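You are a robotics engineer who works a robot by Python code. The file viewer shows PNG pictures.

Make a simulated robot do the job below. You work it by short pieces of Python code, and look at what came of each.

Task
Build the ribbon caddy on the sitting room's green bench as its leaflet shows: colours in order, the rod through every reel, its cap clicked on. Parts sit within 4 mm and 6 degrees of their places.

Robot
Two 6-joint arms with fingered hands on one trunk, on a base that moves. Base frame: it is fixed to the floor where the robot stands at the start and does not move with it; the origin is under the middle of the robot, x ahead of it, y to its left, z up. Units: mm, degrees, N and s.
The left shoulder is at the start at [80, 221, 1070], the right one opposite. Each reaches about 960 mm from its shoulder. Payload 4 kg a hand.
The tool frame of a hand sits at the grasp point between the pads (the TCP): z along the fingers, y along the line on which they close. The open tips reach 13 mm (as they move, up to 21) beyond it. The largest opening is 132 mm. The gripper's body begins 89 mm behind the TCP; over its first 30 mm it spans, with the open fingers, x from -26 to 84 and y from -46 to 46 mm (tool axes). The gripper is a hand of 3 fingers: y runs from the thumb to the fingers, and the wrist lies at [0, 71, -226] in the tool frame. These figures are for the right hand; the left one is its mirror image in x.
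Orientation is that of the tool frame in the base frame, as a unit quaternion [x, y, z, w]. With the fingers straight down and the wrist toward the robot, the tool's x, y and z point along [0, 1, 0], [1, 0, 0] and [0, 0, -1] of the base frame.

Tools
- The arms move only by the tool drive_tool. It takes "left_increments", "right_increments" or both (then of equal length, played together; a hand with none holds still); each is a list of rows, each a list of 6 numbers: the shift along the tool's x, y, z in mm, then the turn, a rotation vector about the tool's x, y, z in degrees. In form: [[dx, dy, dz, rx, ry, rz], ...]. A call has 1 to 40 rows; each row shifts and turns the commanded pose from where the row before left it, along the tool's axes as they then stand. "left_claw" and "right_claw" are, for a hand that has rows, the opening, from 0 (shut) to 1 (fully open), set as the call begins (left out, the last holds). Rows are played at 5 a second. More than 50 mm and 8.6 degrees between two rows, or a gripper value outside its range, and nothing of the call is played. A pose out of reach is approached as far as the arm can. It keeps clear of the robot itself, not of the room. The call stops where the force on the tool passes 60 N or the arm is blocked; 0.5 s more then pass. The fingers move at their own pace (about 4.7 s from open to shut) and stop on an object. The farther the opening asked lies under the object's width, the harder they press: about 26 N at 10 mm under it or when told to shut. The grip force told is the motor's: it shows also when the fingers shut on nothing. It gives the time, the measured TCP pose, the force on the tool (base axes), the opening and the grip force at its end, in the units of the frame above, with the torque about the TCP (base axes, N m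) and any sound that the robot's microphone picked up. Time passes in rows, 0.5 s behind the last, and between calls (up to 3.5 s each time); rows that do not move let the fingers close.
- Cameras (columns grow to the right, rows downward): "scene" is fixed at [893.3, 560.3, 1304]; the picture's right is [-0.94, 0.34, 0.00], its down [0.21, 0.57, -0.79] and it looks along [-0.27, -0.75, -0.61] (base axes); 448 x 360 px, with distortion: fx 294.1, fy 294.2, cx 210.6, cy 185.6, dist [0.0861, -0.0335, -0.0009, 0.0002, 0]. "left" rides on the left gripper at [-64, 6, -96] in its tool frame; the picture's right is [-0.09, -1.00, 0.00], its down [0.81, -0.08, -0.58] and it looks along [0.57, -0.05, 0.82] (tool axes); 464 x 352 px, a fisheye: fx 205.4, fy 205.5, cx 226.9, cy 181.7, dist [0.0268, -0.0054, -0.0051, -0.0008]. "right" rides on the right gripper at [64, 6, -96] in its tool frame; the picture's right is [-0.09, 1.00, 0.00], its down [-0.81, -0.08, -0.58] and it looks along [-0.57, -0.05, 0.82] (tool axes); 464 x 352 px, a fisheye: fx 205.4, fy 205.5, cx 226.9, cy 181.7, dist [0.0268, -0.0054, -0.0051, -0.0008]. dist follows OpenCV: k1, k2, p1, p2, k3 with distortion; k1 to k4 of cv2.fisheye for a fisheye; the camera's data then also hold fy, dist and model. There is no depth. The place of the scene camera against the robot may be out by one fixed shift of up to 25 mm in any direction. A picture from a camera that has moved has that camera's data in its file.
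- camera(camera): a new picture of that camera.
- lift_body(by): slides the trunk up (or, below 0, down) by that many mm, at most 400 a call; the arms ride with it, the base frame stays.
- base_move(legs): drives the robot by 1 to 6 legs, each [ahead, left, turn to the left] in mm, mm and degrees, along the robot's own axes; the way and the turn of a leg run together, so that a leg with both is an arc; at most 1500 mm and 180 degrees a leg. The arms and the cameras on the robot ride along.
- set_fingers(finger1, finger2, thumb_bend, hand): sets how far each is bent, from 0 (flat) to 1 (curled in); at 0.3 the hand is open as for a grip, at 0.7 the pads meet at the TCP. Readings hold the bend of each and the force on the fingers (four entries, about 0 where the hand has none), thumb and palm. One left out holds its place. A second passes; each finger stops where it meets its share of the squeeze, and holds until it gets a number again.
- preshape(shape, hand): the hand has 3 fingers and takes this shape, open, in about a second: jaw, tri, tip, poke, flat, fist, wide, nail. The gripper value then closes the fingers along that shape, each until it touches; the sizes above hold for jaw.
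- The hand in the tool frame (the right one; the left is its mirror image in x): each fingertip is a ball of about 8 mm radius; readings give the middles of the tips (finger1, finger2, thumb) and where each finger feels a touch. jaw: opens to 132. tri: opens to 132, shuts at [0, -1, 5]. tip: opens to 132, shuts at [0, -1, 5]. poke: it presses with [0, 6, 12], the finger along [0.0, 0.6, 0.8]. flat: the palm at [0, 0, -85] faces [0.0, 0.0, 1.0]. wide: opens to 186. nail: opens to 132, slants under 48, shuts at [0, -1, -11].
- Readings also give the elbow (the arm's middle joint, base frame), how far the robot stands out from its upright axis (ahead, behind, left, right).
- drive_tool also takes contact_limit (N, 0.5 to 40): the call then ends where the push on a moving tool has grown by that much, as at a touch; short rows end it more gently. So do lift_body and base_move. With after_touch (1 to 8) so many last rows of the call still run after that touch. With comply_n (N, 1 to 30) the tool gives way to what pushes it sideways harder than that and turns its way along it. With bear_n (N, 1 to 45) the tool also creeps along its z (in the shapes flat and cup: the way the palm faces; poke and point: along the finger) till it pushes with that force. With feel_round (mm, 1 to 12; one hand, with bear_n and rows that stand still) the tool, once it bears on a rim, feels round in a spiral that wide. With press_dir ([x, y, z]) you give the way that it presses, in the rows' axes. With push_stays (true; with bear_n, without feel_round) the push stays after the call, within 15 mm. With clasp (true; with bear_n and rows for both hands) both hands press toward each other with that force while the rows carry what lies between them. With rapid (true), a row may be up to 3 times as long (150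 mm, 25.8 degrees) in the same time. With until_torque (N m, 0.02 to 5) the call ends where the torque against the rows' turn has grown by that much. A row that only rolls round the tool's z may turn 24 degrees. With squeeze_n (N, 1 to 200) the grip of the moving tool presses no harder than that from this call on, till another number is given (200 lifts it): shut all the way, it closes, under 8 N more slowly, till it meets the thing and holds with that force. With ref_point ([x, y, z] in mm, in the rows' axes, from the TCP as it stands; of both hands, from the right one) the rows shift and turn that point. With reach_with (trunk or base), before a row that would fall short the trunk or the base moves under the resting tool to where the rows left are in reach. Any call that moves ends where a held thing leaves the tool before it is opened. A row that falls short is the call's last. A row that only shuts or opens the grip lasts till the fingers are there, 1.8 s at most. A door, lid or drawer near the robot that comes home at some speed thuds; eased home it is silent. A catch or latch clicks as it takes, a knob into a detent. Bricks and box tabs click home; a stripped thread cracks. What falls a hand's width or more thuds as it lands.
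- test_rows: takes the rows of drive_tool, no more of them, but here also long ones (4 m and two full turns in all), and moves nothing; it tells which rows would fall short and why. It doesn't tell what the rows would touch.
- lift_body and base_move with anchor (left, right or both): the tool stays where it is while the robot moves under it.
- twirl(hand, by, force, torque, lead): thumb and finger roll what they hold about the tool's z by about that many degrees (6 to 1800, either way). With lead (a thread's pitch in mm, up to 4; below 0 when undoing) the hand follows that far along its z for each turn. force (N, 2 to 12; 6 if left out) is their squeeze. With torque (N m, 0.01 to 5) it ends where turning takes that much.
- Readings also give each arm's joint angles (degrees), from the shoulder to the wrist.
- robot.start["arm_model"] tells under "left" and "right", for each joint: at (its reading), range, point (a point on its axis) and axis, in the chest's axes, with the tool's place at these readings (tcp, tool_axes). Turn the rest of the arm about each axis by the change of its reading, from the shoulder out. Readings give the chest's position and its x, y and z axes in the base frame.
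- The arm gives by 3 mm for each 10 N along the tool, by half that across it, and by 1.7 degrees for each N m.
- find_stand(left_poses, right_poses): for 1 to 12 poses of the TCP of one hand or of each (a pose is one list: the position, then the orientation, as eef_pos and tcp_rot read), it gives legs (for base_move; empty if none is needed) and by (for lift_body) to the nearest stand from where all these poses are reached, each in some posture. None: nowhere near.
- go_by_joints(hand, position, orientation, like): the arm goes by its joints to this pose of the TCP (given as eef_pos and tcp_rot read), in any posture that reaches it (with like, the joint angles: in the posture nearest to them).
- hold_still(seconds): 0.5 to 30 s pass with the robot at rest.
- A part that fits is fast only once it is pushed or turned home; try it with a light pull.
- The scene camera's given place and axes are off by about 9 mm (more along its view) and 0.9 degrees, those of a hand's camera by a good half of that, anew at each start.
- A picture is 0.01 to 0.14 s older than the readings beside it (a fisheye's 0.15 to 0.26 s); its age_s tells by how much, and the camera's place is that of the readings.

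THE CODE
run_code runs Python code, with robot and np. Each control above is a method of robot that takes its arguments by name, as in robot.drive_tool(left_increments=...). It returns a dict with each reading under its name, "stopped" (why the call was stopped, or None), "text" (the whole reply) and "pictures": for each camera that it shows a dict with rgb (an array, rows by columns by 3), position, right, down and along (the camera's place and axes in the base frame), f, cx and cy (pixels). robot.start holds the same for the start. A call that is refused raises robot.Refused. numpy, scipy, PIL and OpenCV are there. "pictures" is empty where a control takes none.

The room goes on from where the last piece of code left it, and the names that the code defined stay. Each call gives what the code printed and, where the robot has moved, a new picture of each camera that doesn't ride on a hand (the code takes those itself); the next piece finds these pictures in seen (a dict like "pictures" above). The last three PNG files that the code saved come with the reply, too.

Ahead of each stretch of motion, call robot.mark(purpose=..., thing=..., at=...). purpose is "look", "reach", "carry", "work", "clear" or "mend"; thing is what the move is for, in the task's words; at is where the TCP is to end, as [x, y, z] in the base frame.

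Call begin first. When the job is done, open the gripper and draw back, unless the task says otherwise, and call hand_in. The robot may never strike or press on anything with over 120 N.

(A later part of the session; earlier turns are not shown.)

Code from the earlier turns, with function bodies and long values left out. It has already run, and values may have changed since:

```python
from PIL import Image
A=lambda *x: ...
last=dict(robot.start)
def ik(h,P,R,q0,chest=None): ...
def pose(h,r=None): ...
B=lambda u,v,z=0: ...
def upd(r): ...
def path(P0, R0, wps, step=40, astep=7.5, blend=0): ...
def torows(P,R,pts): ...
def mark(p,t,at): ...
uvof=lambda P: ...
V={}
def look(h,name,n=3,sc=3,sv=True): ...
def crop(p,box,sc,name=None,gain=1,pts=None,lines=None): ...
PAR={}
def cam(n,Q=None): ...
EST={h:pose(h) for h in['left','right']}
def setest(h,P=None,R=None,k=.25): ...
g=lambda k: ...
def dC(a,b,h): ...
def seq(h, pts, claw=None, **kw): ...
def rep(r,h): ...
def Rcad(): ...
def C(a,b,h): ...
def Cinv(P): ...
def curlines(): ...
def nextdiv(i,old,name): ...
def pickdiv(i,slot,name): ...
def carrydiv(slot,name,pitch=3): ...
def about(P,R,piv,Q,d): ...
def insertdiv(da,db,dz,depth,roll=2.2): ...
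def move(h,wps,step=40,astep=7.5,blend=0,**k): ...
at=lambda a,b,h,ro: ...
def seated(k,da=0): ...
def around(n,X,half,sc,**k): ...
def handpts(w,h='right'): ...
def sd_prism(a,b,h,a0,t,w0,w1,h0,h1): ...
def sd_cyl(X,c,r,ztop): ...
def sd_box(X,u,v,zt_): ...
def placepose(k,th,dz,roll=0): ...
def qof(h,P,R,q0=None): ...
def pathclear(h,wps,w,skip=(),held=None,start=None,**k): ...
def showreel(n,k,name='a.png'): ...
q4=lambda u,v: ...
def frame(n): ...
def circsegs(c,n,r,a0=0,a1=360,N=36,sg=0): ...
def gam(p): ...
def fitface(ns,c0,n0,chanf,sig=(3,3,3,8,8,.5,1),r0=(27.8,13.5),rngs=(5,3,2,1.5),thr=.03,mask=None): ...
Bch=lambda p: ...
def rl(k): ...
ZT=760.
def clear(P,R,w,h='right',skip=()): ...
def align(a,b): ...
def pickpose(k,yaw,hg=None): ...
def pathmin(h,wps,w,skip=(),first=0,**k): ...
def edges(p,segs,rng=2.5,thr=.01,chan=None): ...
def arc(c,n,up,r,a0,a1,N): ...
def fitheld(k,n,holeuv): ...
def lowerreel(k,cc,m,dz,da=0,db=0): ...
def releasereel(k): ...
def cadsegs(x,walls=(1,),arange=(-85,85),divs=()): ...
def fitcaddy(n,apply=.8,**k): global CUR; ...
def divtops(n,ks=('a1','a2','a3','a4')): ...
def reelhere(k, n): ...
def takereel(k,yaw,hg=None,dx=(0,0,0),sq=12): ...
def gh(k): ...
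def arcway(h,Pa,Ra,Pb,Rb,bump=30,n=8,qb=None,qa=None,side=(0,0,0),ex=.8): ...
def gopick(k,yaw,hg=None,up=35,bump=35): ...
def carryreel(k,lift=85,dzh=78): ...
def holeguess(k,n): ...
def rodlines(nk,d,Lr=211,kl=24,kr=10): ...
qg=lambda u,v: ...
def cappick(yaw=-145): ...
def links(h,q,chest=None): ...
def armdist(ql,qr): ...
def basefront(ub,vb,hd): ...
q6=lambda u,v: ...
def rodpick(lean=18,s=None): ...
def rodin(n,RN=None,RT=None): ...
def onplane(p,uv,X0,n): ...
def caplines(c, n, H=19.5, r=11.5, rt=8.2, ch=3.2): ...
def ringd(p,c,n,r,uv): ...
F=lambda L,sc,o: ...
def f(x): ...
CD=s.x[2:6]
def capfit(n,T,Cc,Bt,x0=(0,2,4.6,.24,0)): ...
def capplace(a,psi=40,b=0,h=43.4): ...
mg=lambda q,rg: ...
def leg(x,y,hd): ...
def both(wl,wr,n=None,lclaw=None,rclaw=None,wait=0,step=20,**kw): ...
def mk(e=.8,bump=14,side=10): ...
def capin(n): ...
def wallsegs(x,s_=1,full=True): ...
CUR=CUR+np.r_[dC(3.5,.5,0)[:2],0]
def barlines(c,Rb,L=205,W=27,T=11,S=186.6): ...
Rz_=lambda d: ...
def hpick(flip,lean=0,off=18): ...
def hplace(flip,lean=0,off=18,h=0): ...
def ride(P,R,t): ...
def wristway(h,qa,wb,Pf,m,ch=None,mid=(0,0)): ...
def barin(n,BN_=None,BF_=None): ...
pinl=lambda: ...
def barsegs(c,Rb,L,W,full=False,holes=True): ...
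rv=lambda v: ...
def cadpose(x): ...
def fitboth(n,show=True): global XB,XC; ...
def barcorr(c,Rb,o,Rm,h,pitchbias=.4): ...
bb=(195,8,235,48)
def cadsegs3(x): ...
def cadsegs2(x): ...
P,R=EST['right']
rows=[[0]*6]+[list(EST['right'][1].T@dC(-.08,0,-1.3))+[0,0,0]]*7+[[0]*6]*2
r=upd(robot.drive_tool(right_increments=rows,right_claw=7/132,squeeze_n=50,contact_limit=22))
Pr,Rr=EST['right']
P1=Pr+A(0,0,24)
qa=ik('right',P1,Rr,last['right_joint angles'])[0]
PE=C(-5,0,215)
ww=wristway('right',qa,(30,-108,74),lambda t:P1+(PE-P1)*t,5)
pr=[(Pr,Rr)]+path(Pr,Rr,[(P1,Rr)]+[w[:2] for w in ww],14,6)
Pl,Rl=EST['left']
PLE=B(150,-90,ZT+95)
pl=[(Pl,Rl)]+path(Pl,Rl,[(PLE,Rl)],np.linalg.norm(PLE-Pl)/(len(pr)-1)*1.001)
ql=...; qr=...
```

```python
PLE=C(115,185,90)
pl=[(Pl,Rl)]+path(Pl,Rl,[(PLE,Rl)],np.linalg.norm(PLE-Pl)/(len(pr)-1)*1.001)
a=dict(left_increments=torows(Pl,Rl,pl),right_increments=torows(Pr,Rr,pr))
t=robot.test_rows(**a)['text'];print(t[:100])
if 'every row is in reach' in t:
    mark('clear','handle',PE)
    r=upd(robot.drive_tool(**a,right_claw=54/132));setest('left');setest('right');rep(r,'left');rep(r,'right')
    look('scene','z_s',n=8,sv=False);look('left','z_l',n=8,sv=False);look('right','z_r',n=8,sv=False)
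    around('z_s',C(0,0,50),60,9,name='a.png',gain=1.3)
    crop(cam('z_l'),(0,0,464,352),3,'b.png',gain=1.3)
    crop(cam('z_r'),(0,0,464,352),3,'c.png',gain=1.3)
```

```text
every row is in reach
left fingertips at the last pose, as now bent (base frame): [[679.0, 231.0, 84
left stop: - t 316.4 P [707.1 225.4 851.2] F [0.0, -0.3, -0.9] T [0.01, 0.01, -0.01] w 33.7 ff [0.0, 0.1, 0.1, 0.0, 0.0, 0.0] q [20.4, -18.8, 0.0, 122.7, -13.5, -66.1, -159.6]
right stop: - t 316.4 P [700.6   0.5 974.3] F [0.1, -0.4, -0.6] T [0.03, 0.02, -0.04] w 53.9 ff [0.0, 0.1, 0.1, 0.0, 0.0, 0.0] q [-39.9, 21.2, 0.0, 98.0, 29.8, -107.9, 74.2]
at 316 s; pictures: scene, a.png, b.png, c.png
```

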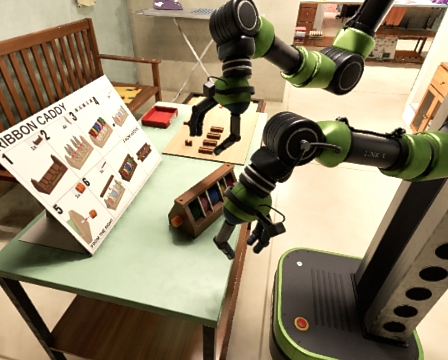

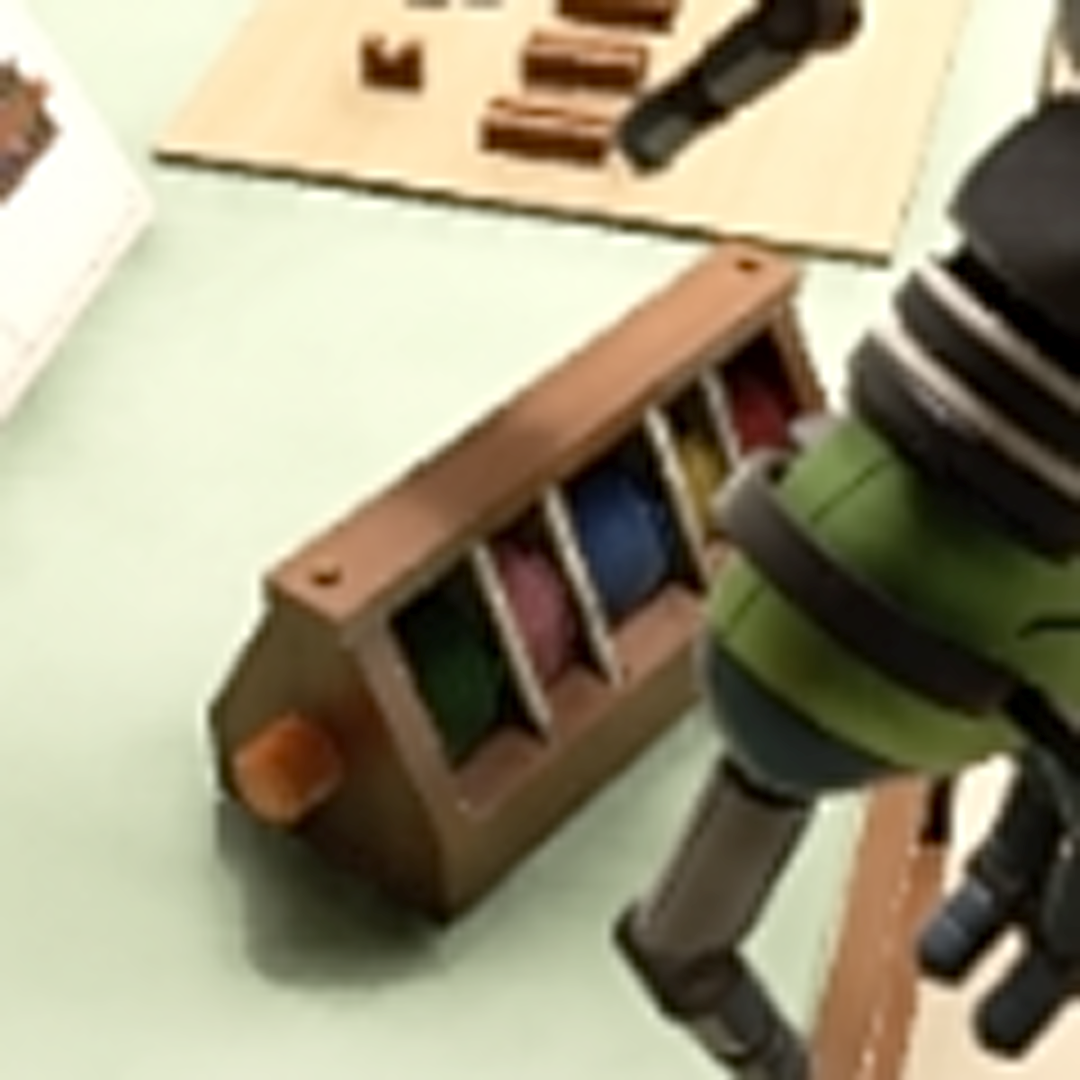

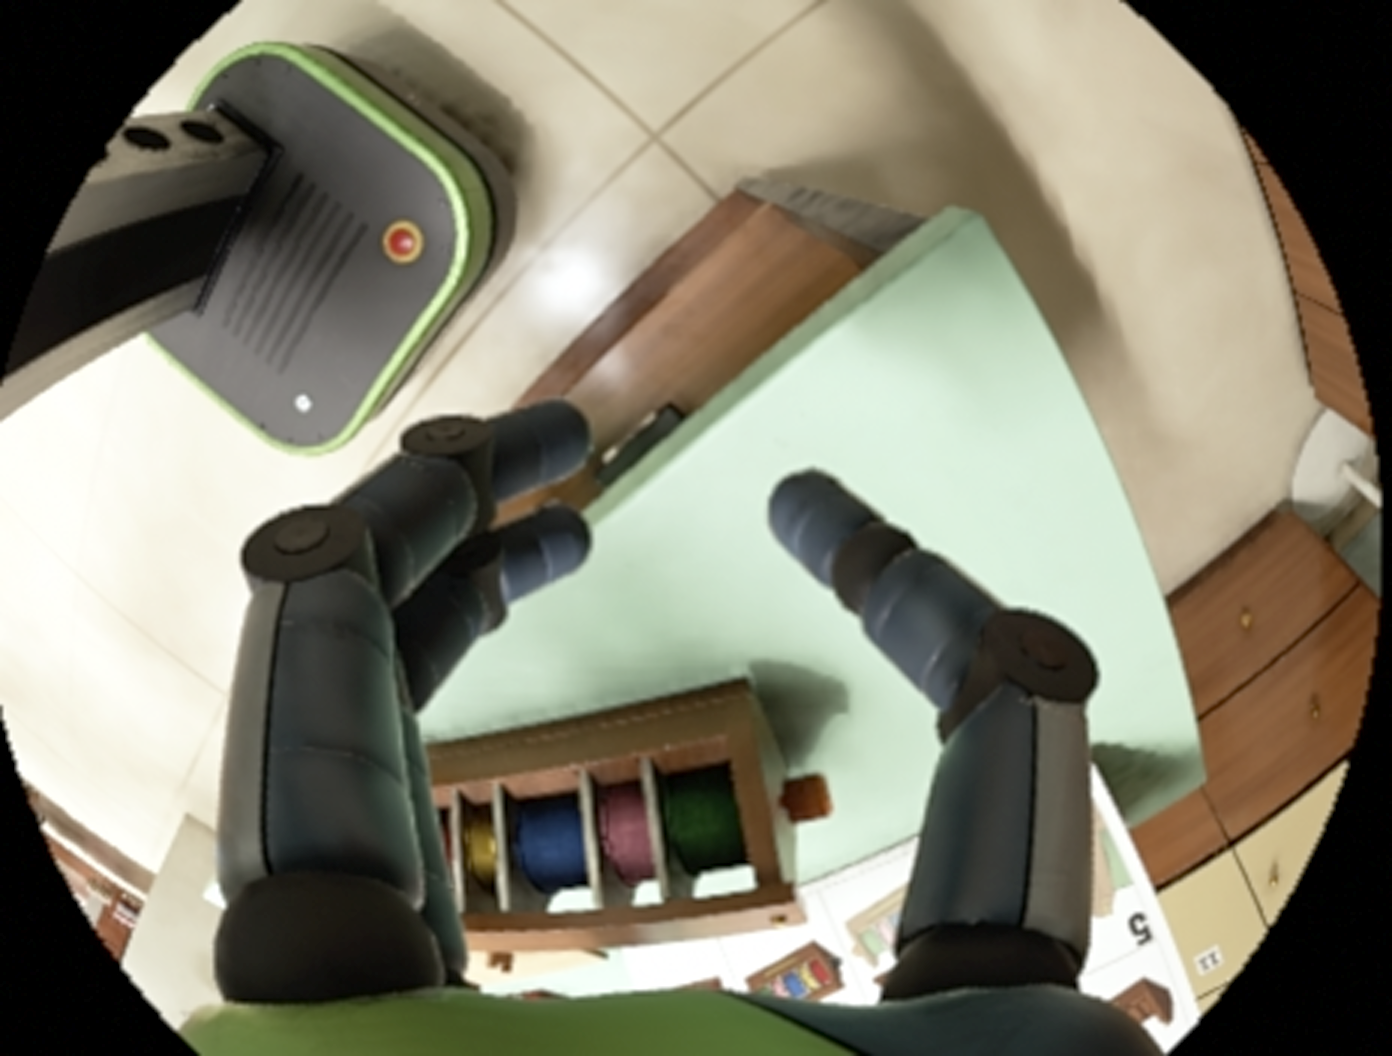

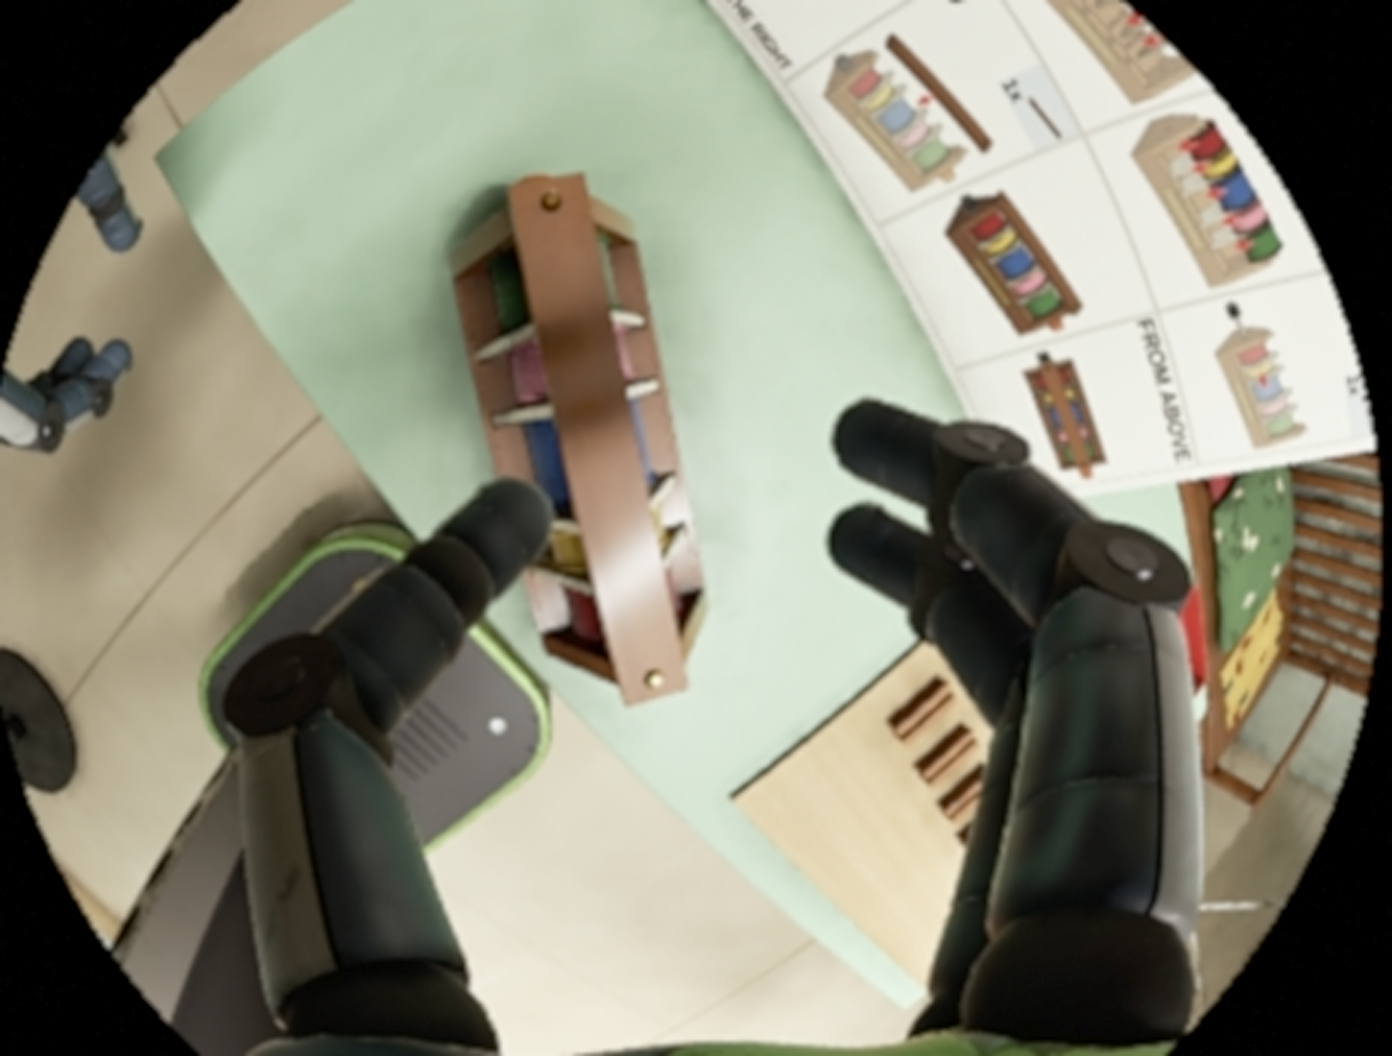

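```python
p=cam('z_l')
crop(p,(135,215,290,325),9,'a.png',gain=1.9)
o=dC(-2.5,-.5,1.5)
L=[np.array(l)+o for l in caplines(C(100.3,0,43.4),dC(1,0,0),*CD)+barlines(C(0,0,97),Rcad(),206.6,27,10)+curlines()]
crop(p,(135,215,290,325),9,'b.png',gain=1.9,lines=L)
Image.fromarray(np.hstack([crop(V[n],(0,60,300,340),3) for n in('s0','z_s')])).save('c.png')
print(PAR['cad'],CUR)
```

```text
[698.76   0.18  31.96] [704.54   2.76  31.59]
at 316 s; pictures: a.png, b.png, c.png
```

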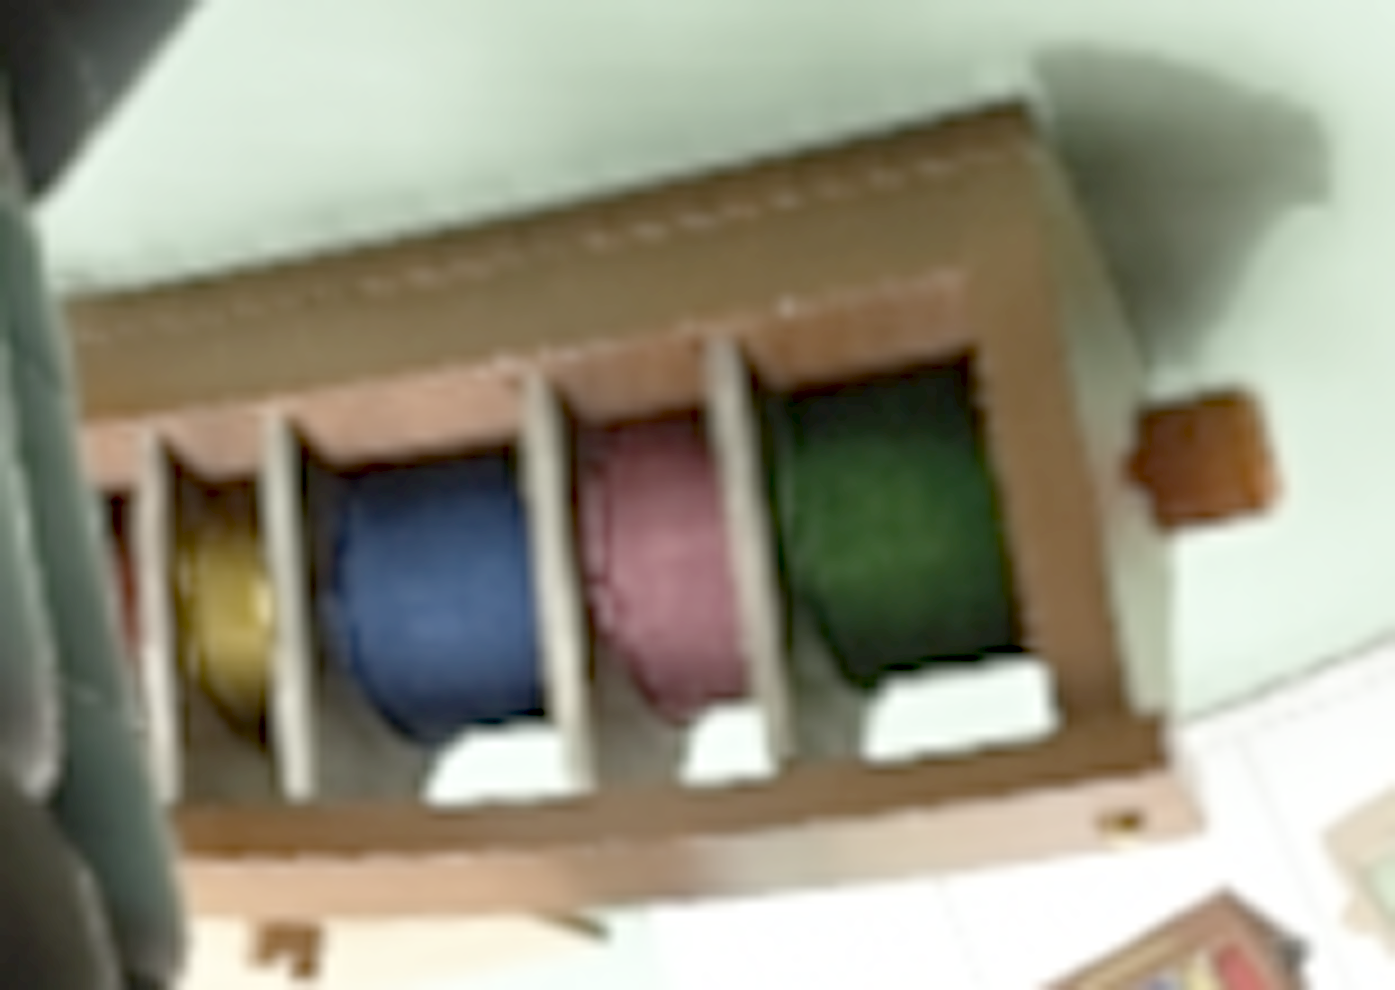

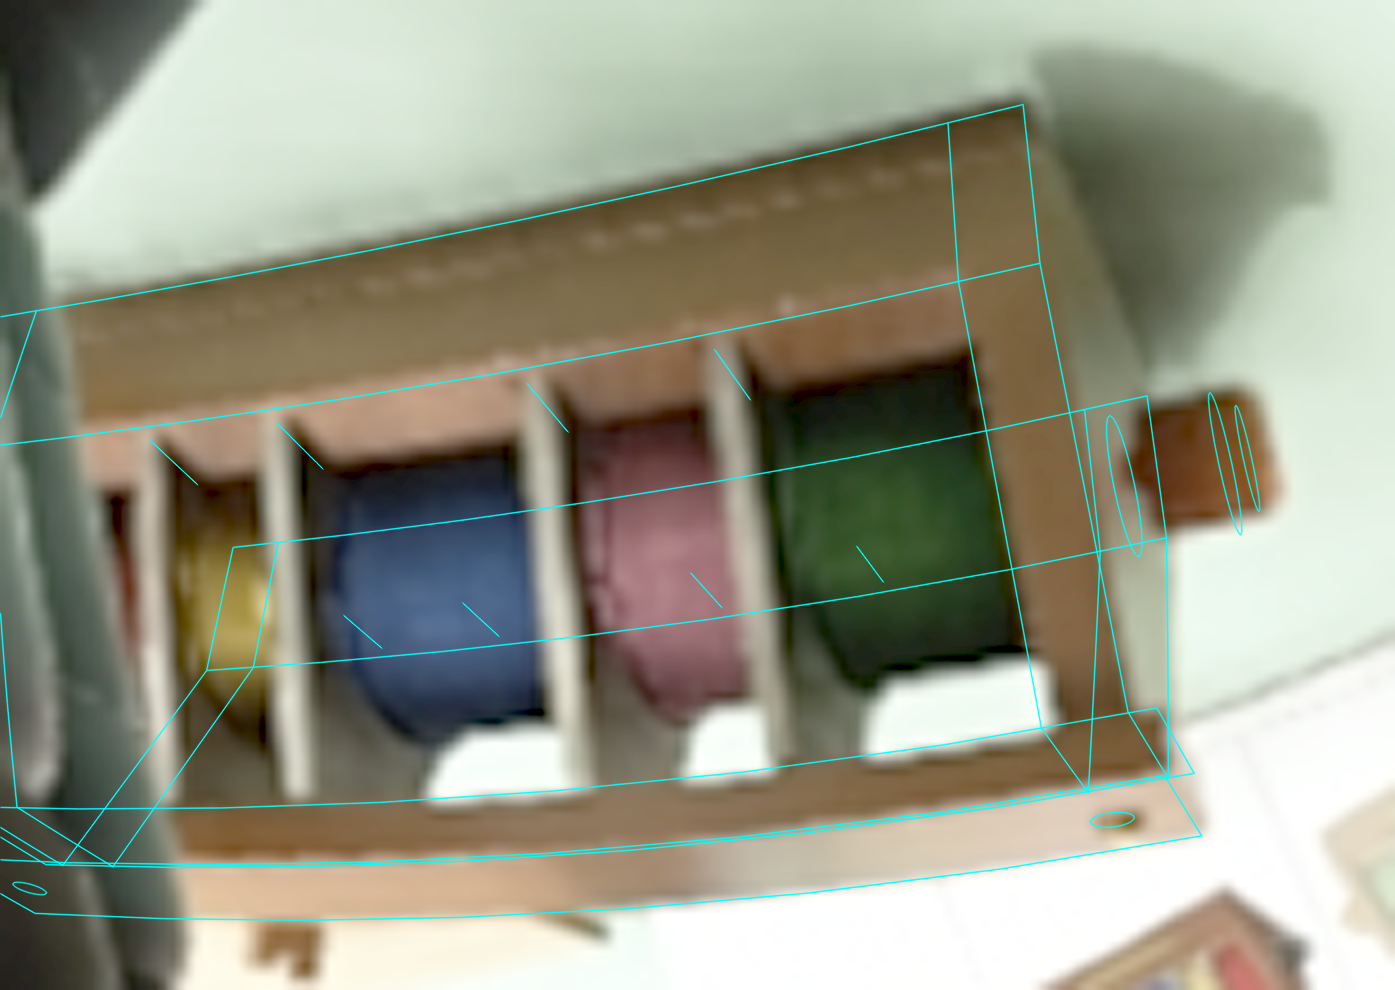

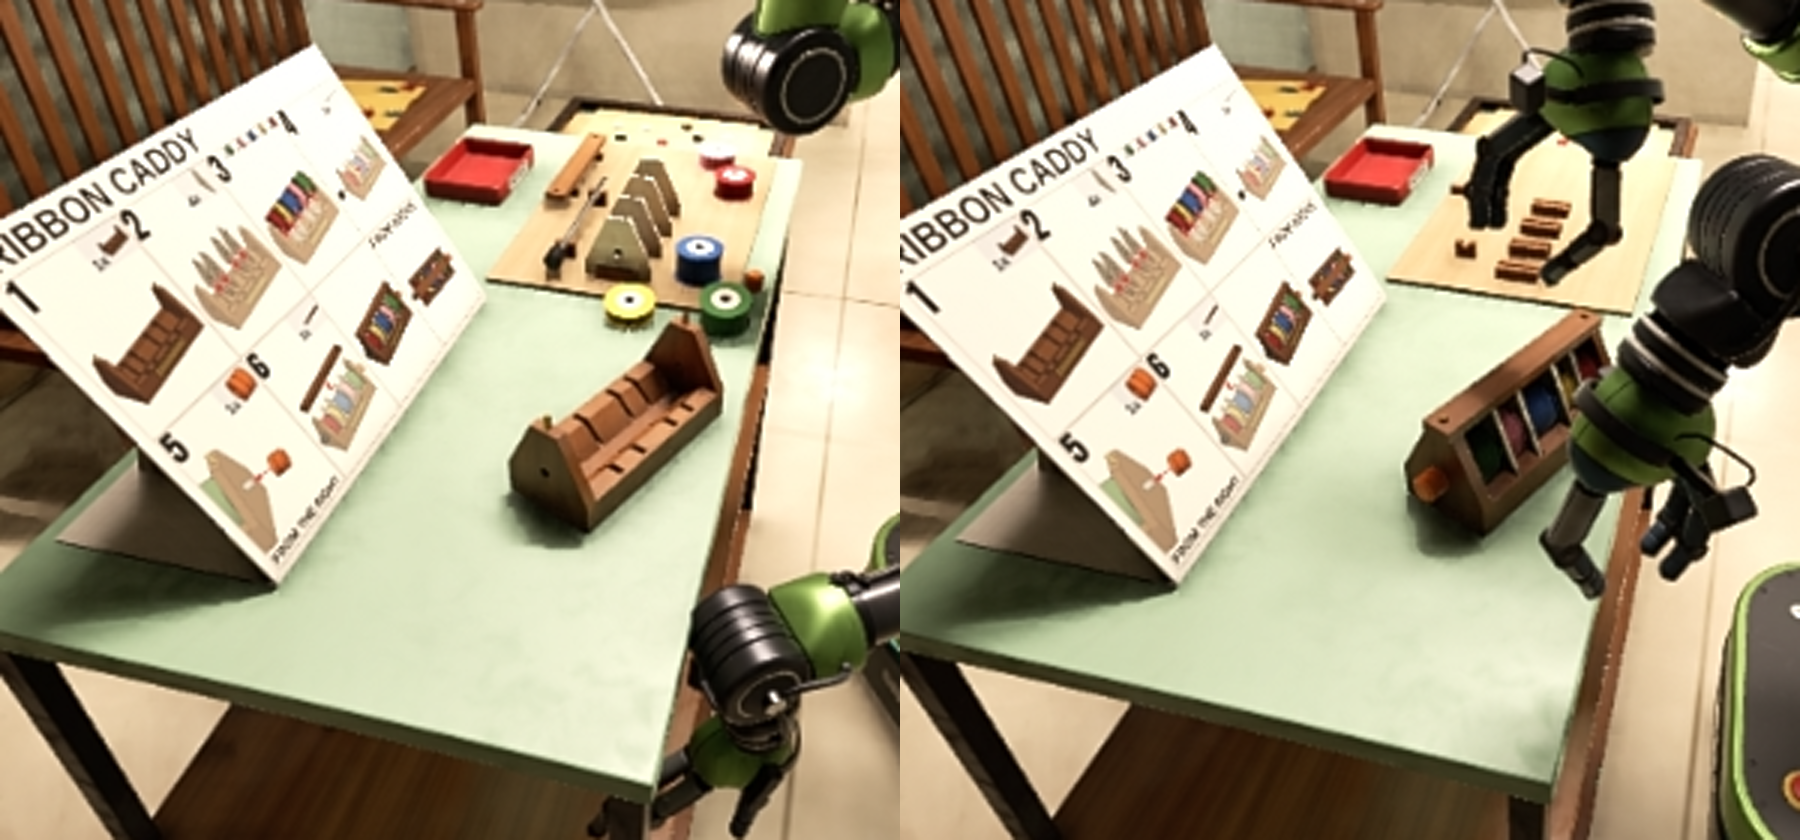

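```python
ed=[-g('L')+g('T')-2,g('a1'),g('a2'),g('a3'),g('a4'),g('L')-g('T')+2]
for i,k in enumerate(['red','yellow','blue','pink','green']):
    base=768 if 537<uvof(PAR[k])[0] else 760.3
    w=PAR[k][2]-base;bay=ed[i+1]-ed[i]-4;print(k,round(w,1),round(bay,1),'max off',round((bay-w)/2,1))
crop(cam('z_r'),(140,50,245,240),6,'a.png',gain=1.7)
```

```text
red 27.7 31.3 max off 1.8
yellow 21.5 22.1 max off 0.3
blue 37.4 41.9 max off 2.3
pink 22.4 27.0 max off 2.3
green 36.9 36.7 max off -0.1
at 316 s; pictures: a.png
```

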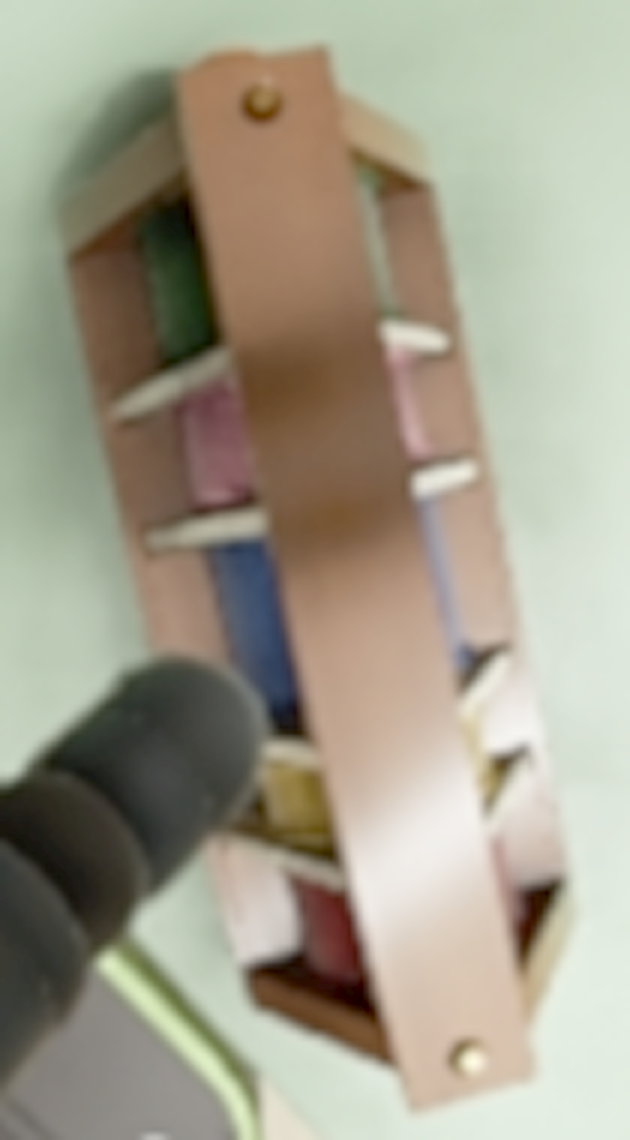

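Request:
hand_in()

```text
Handed in.
```

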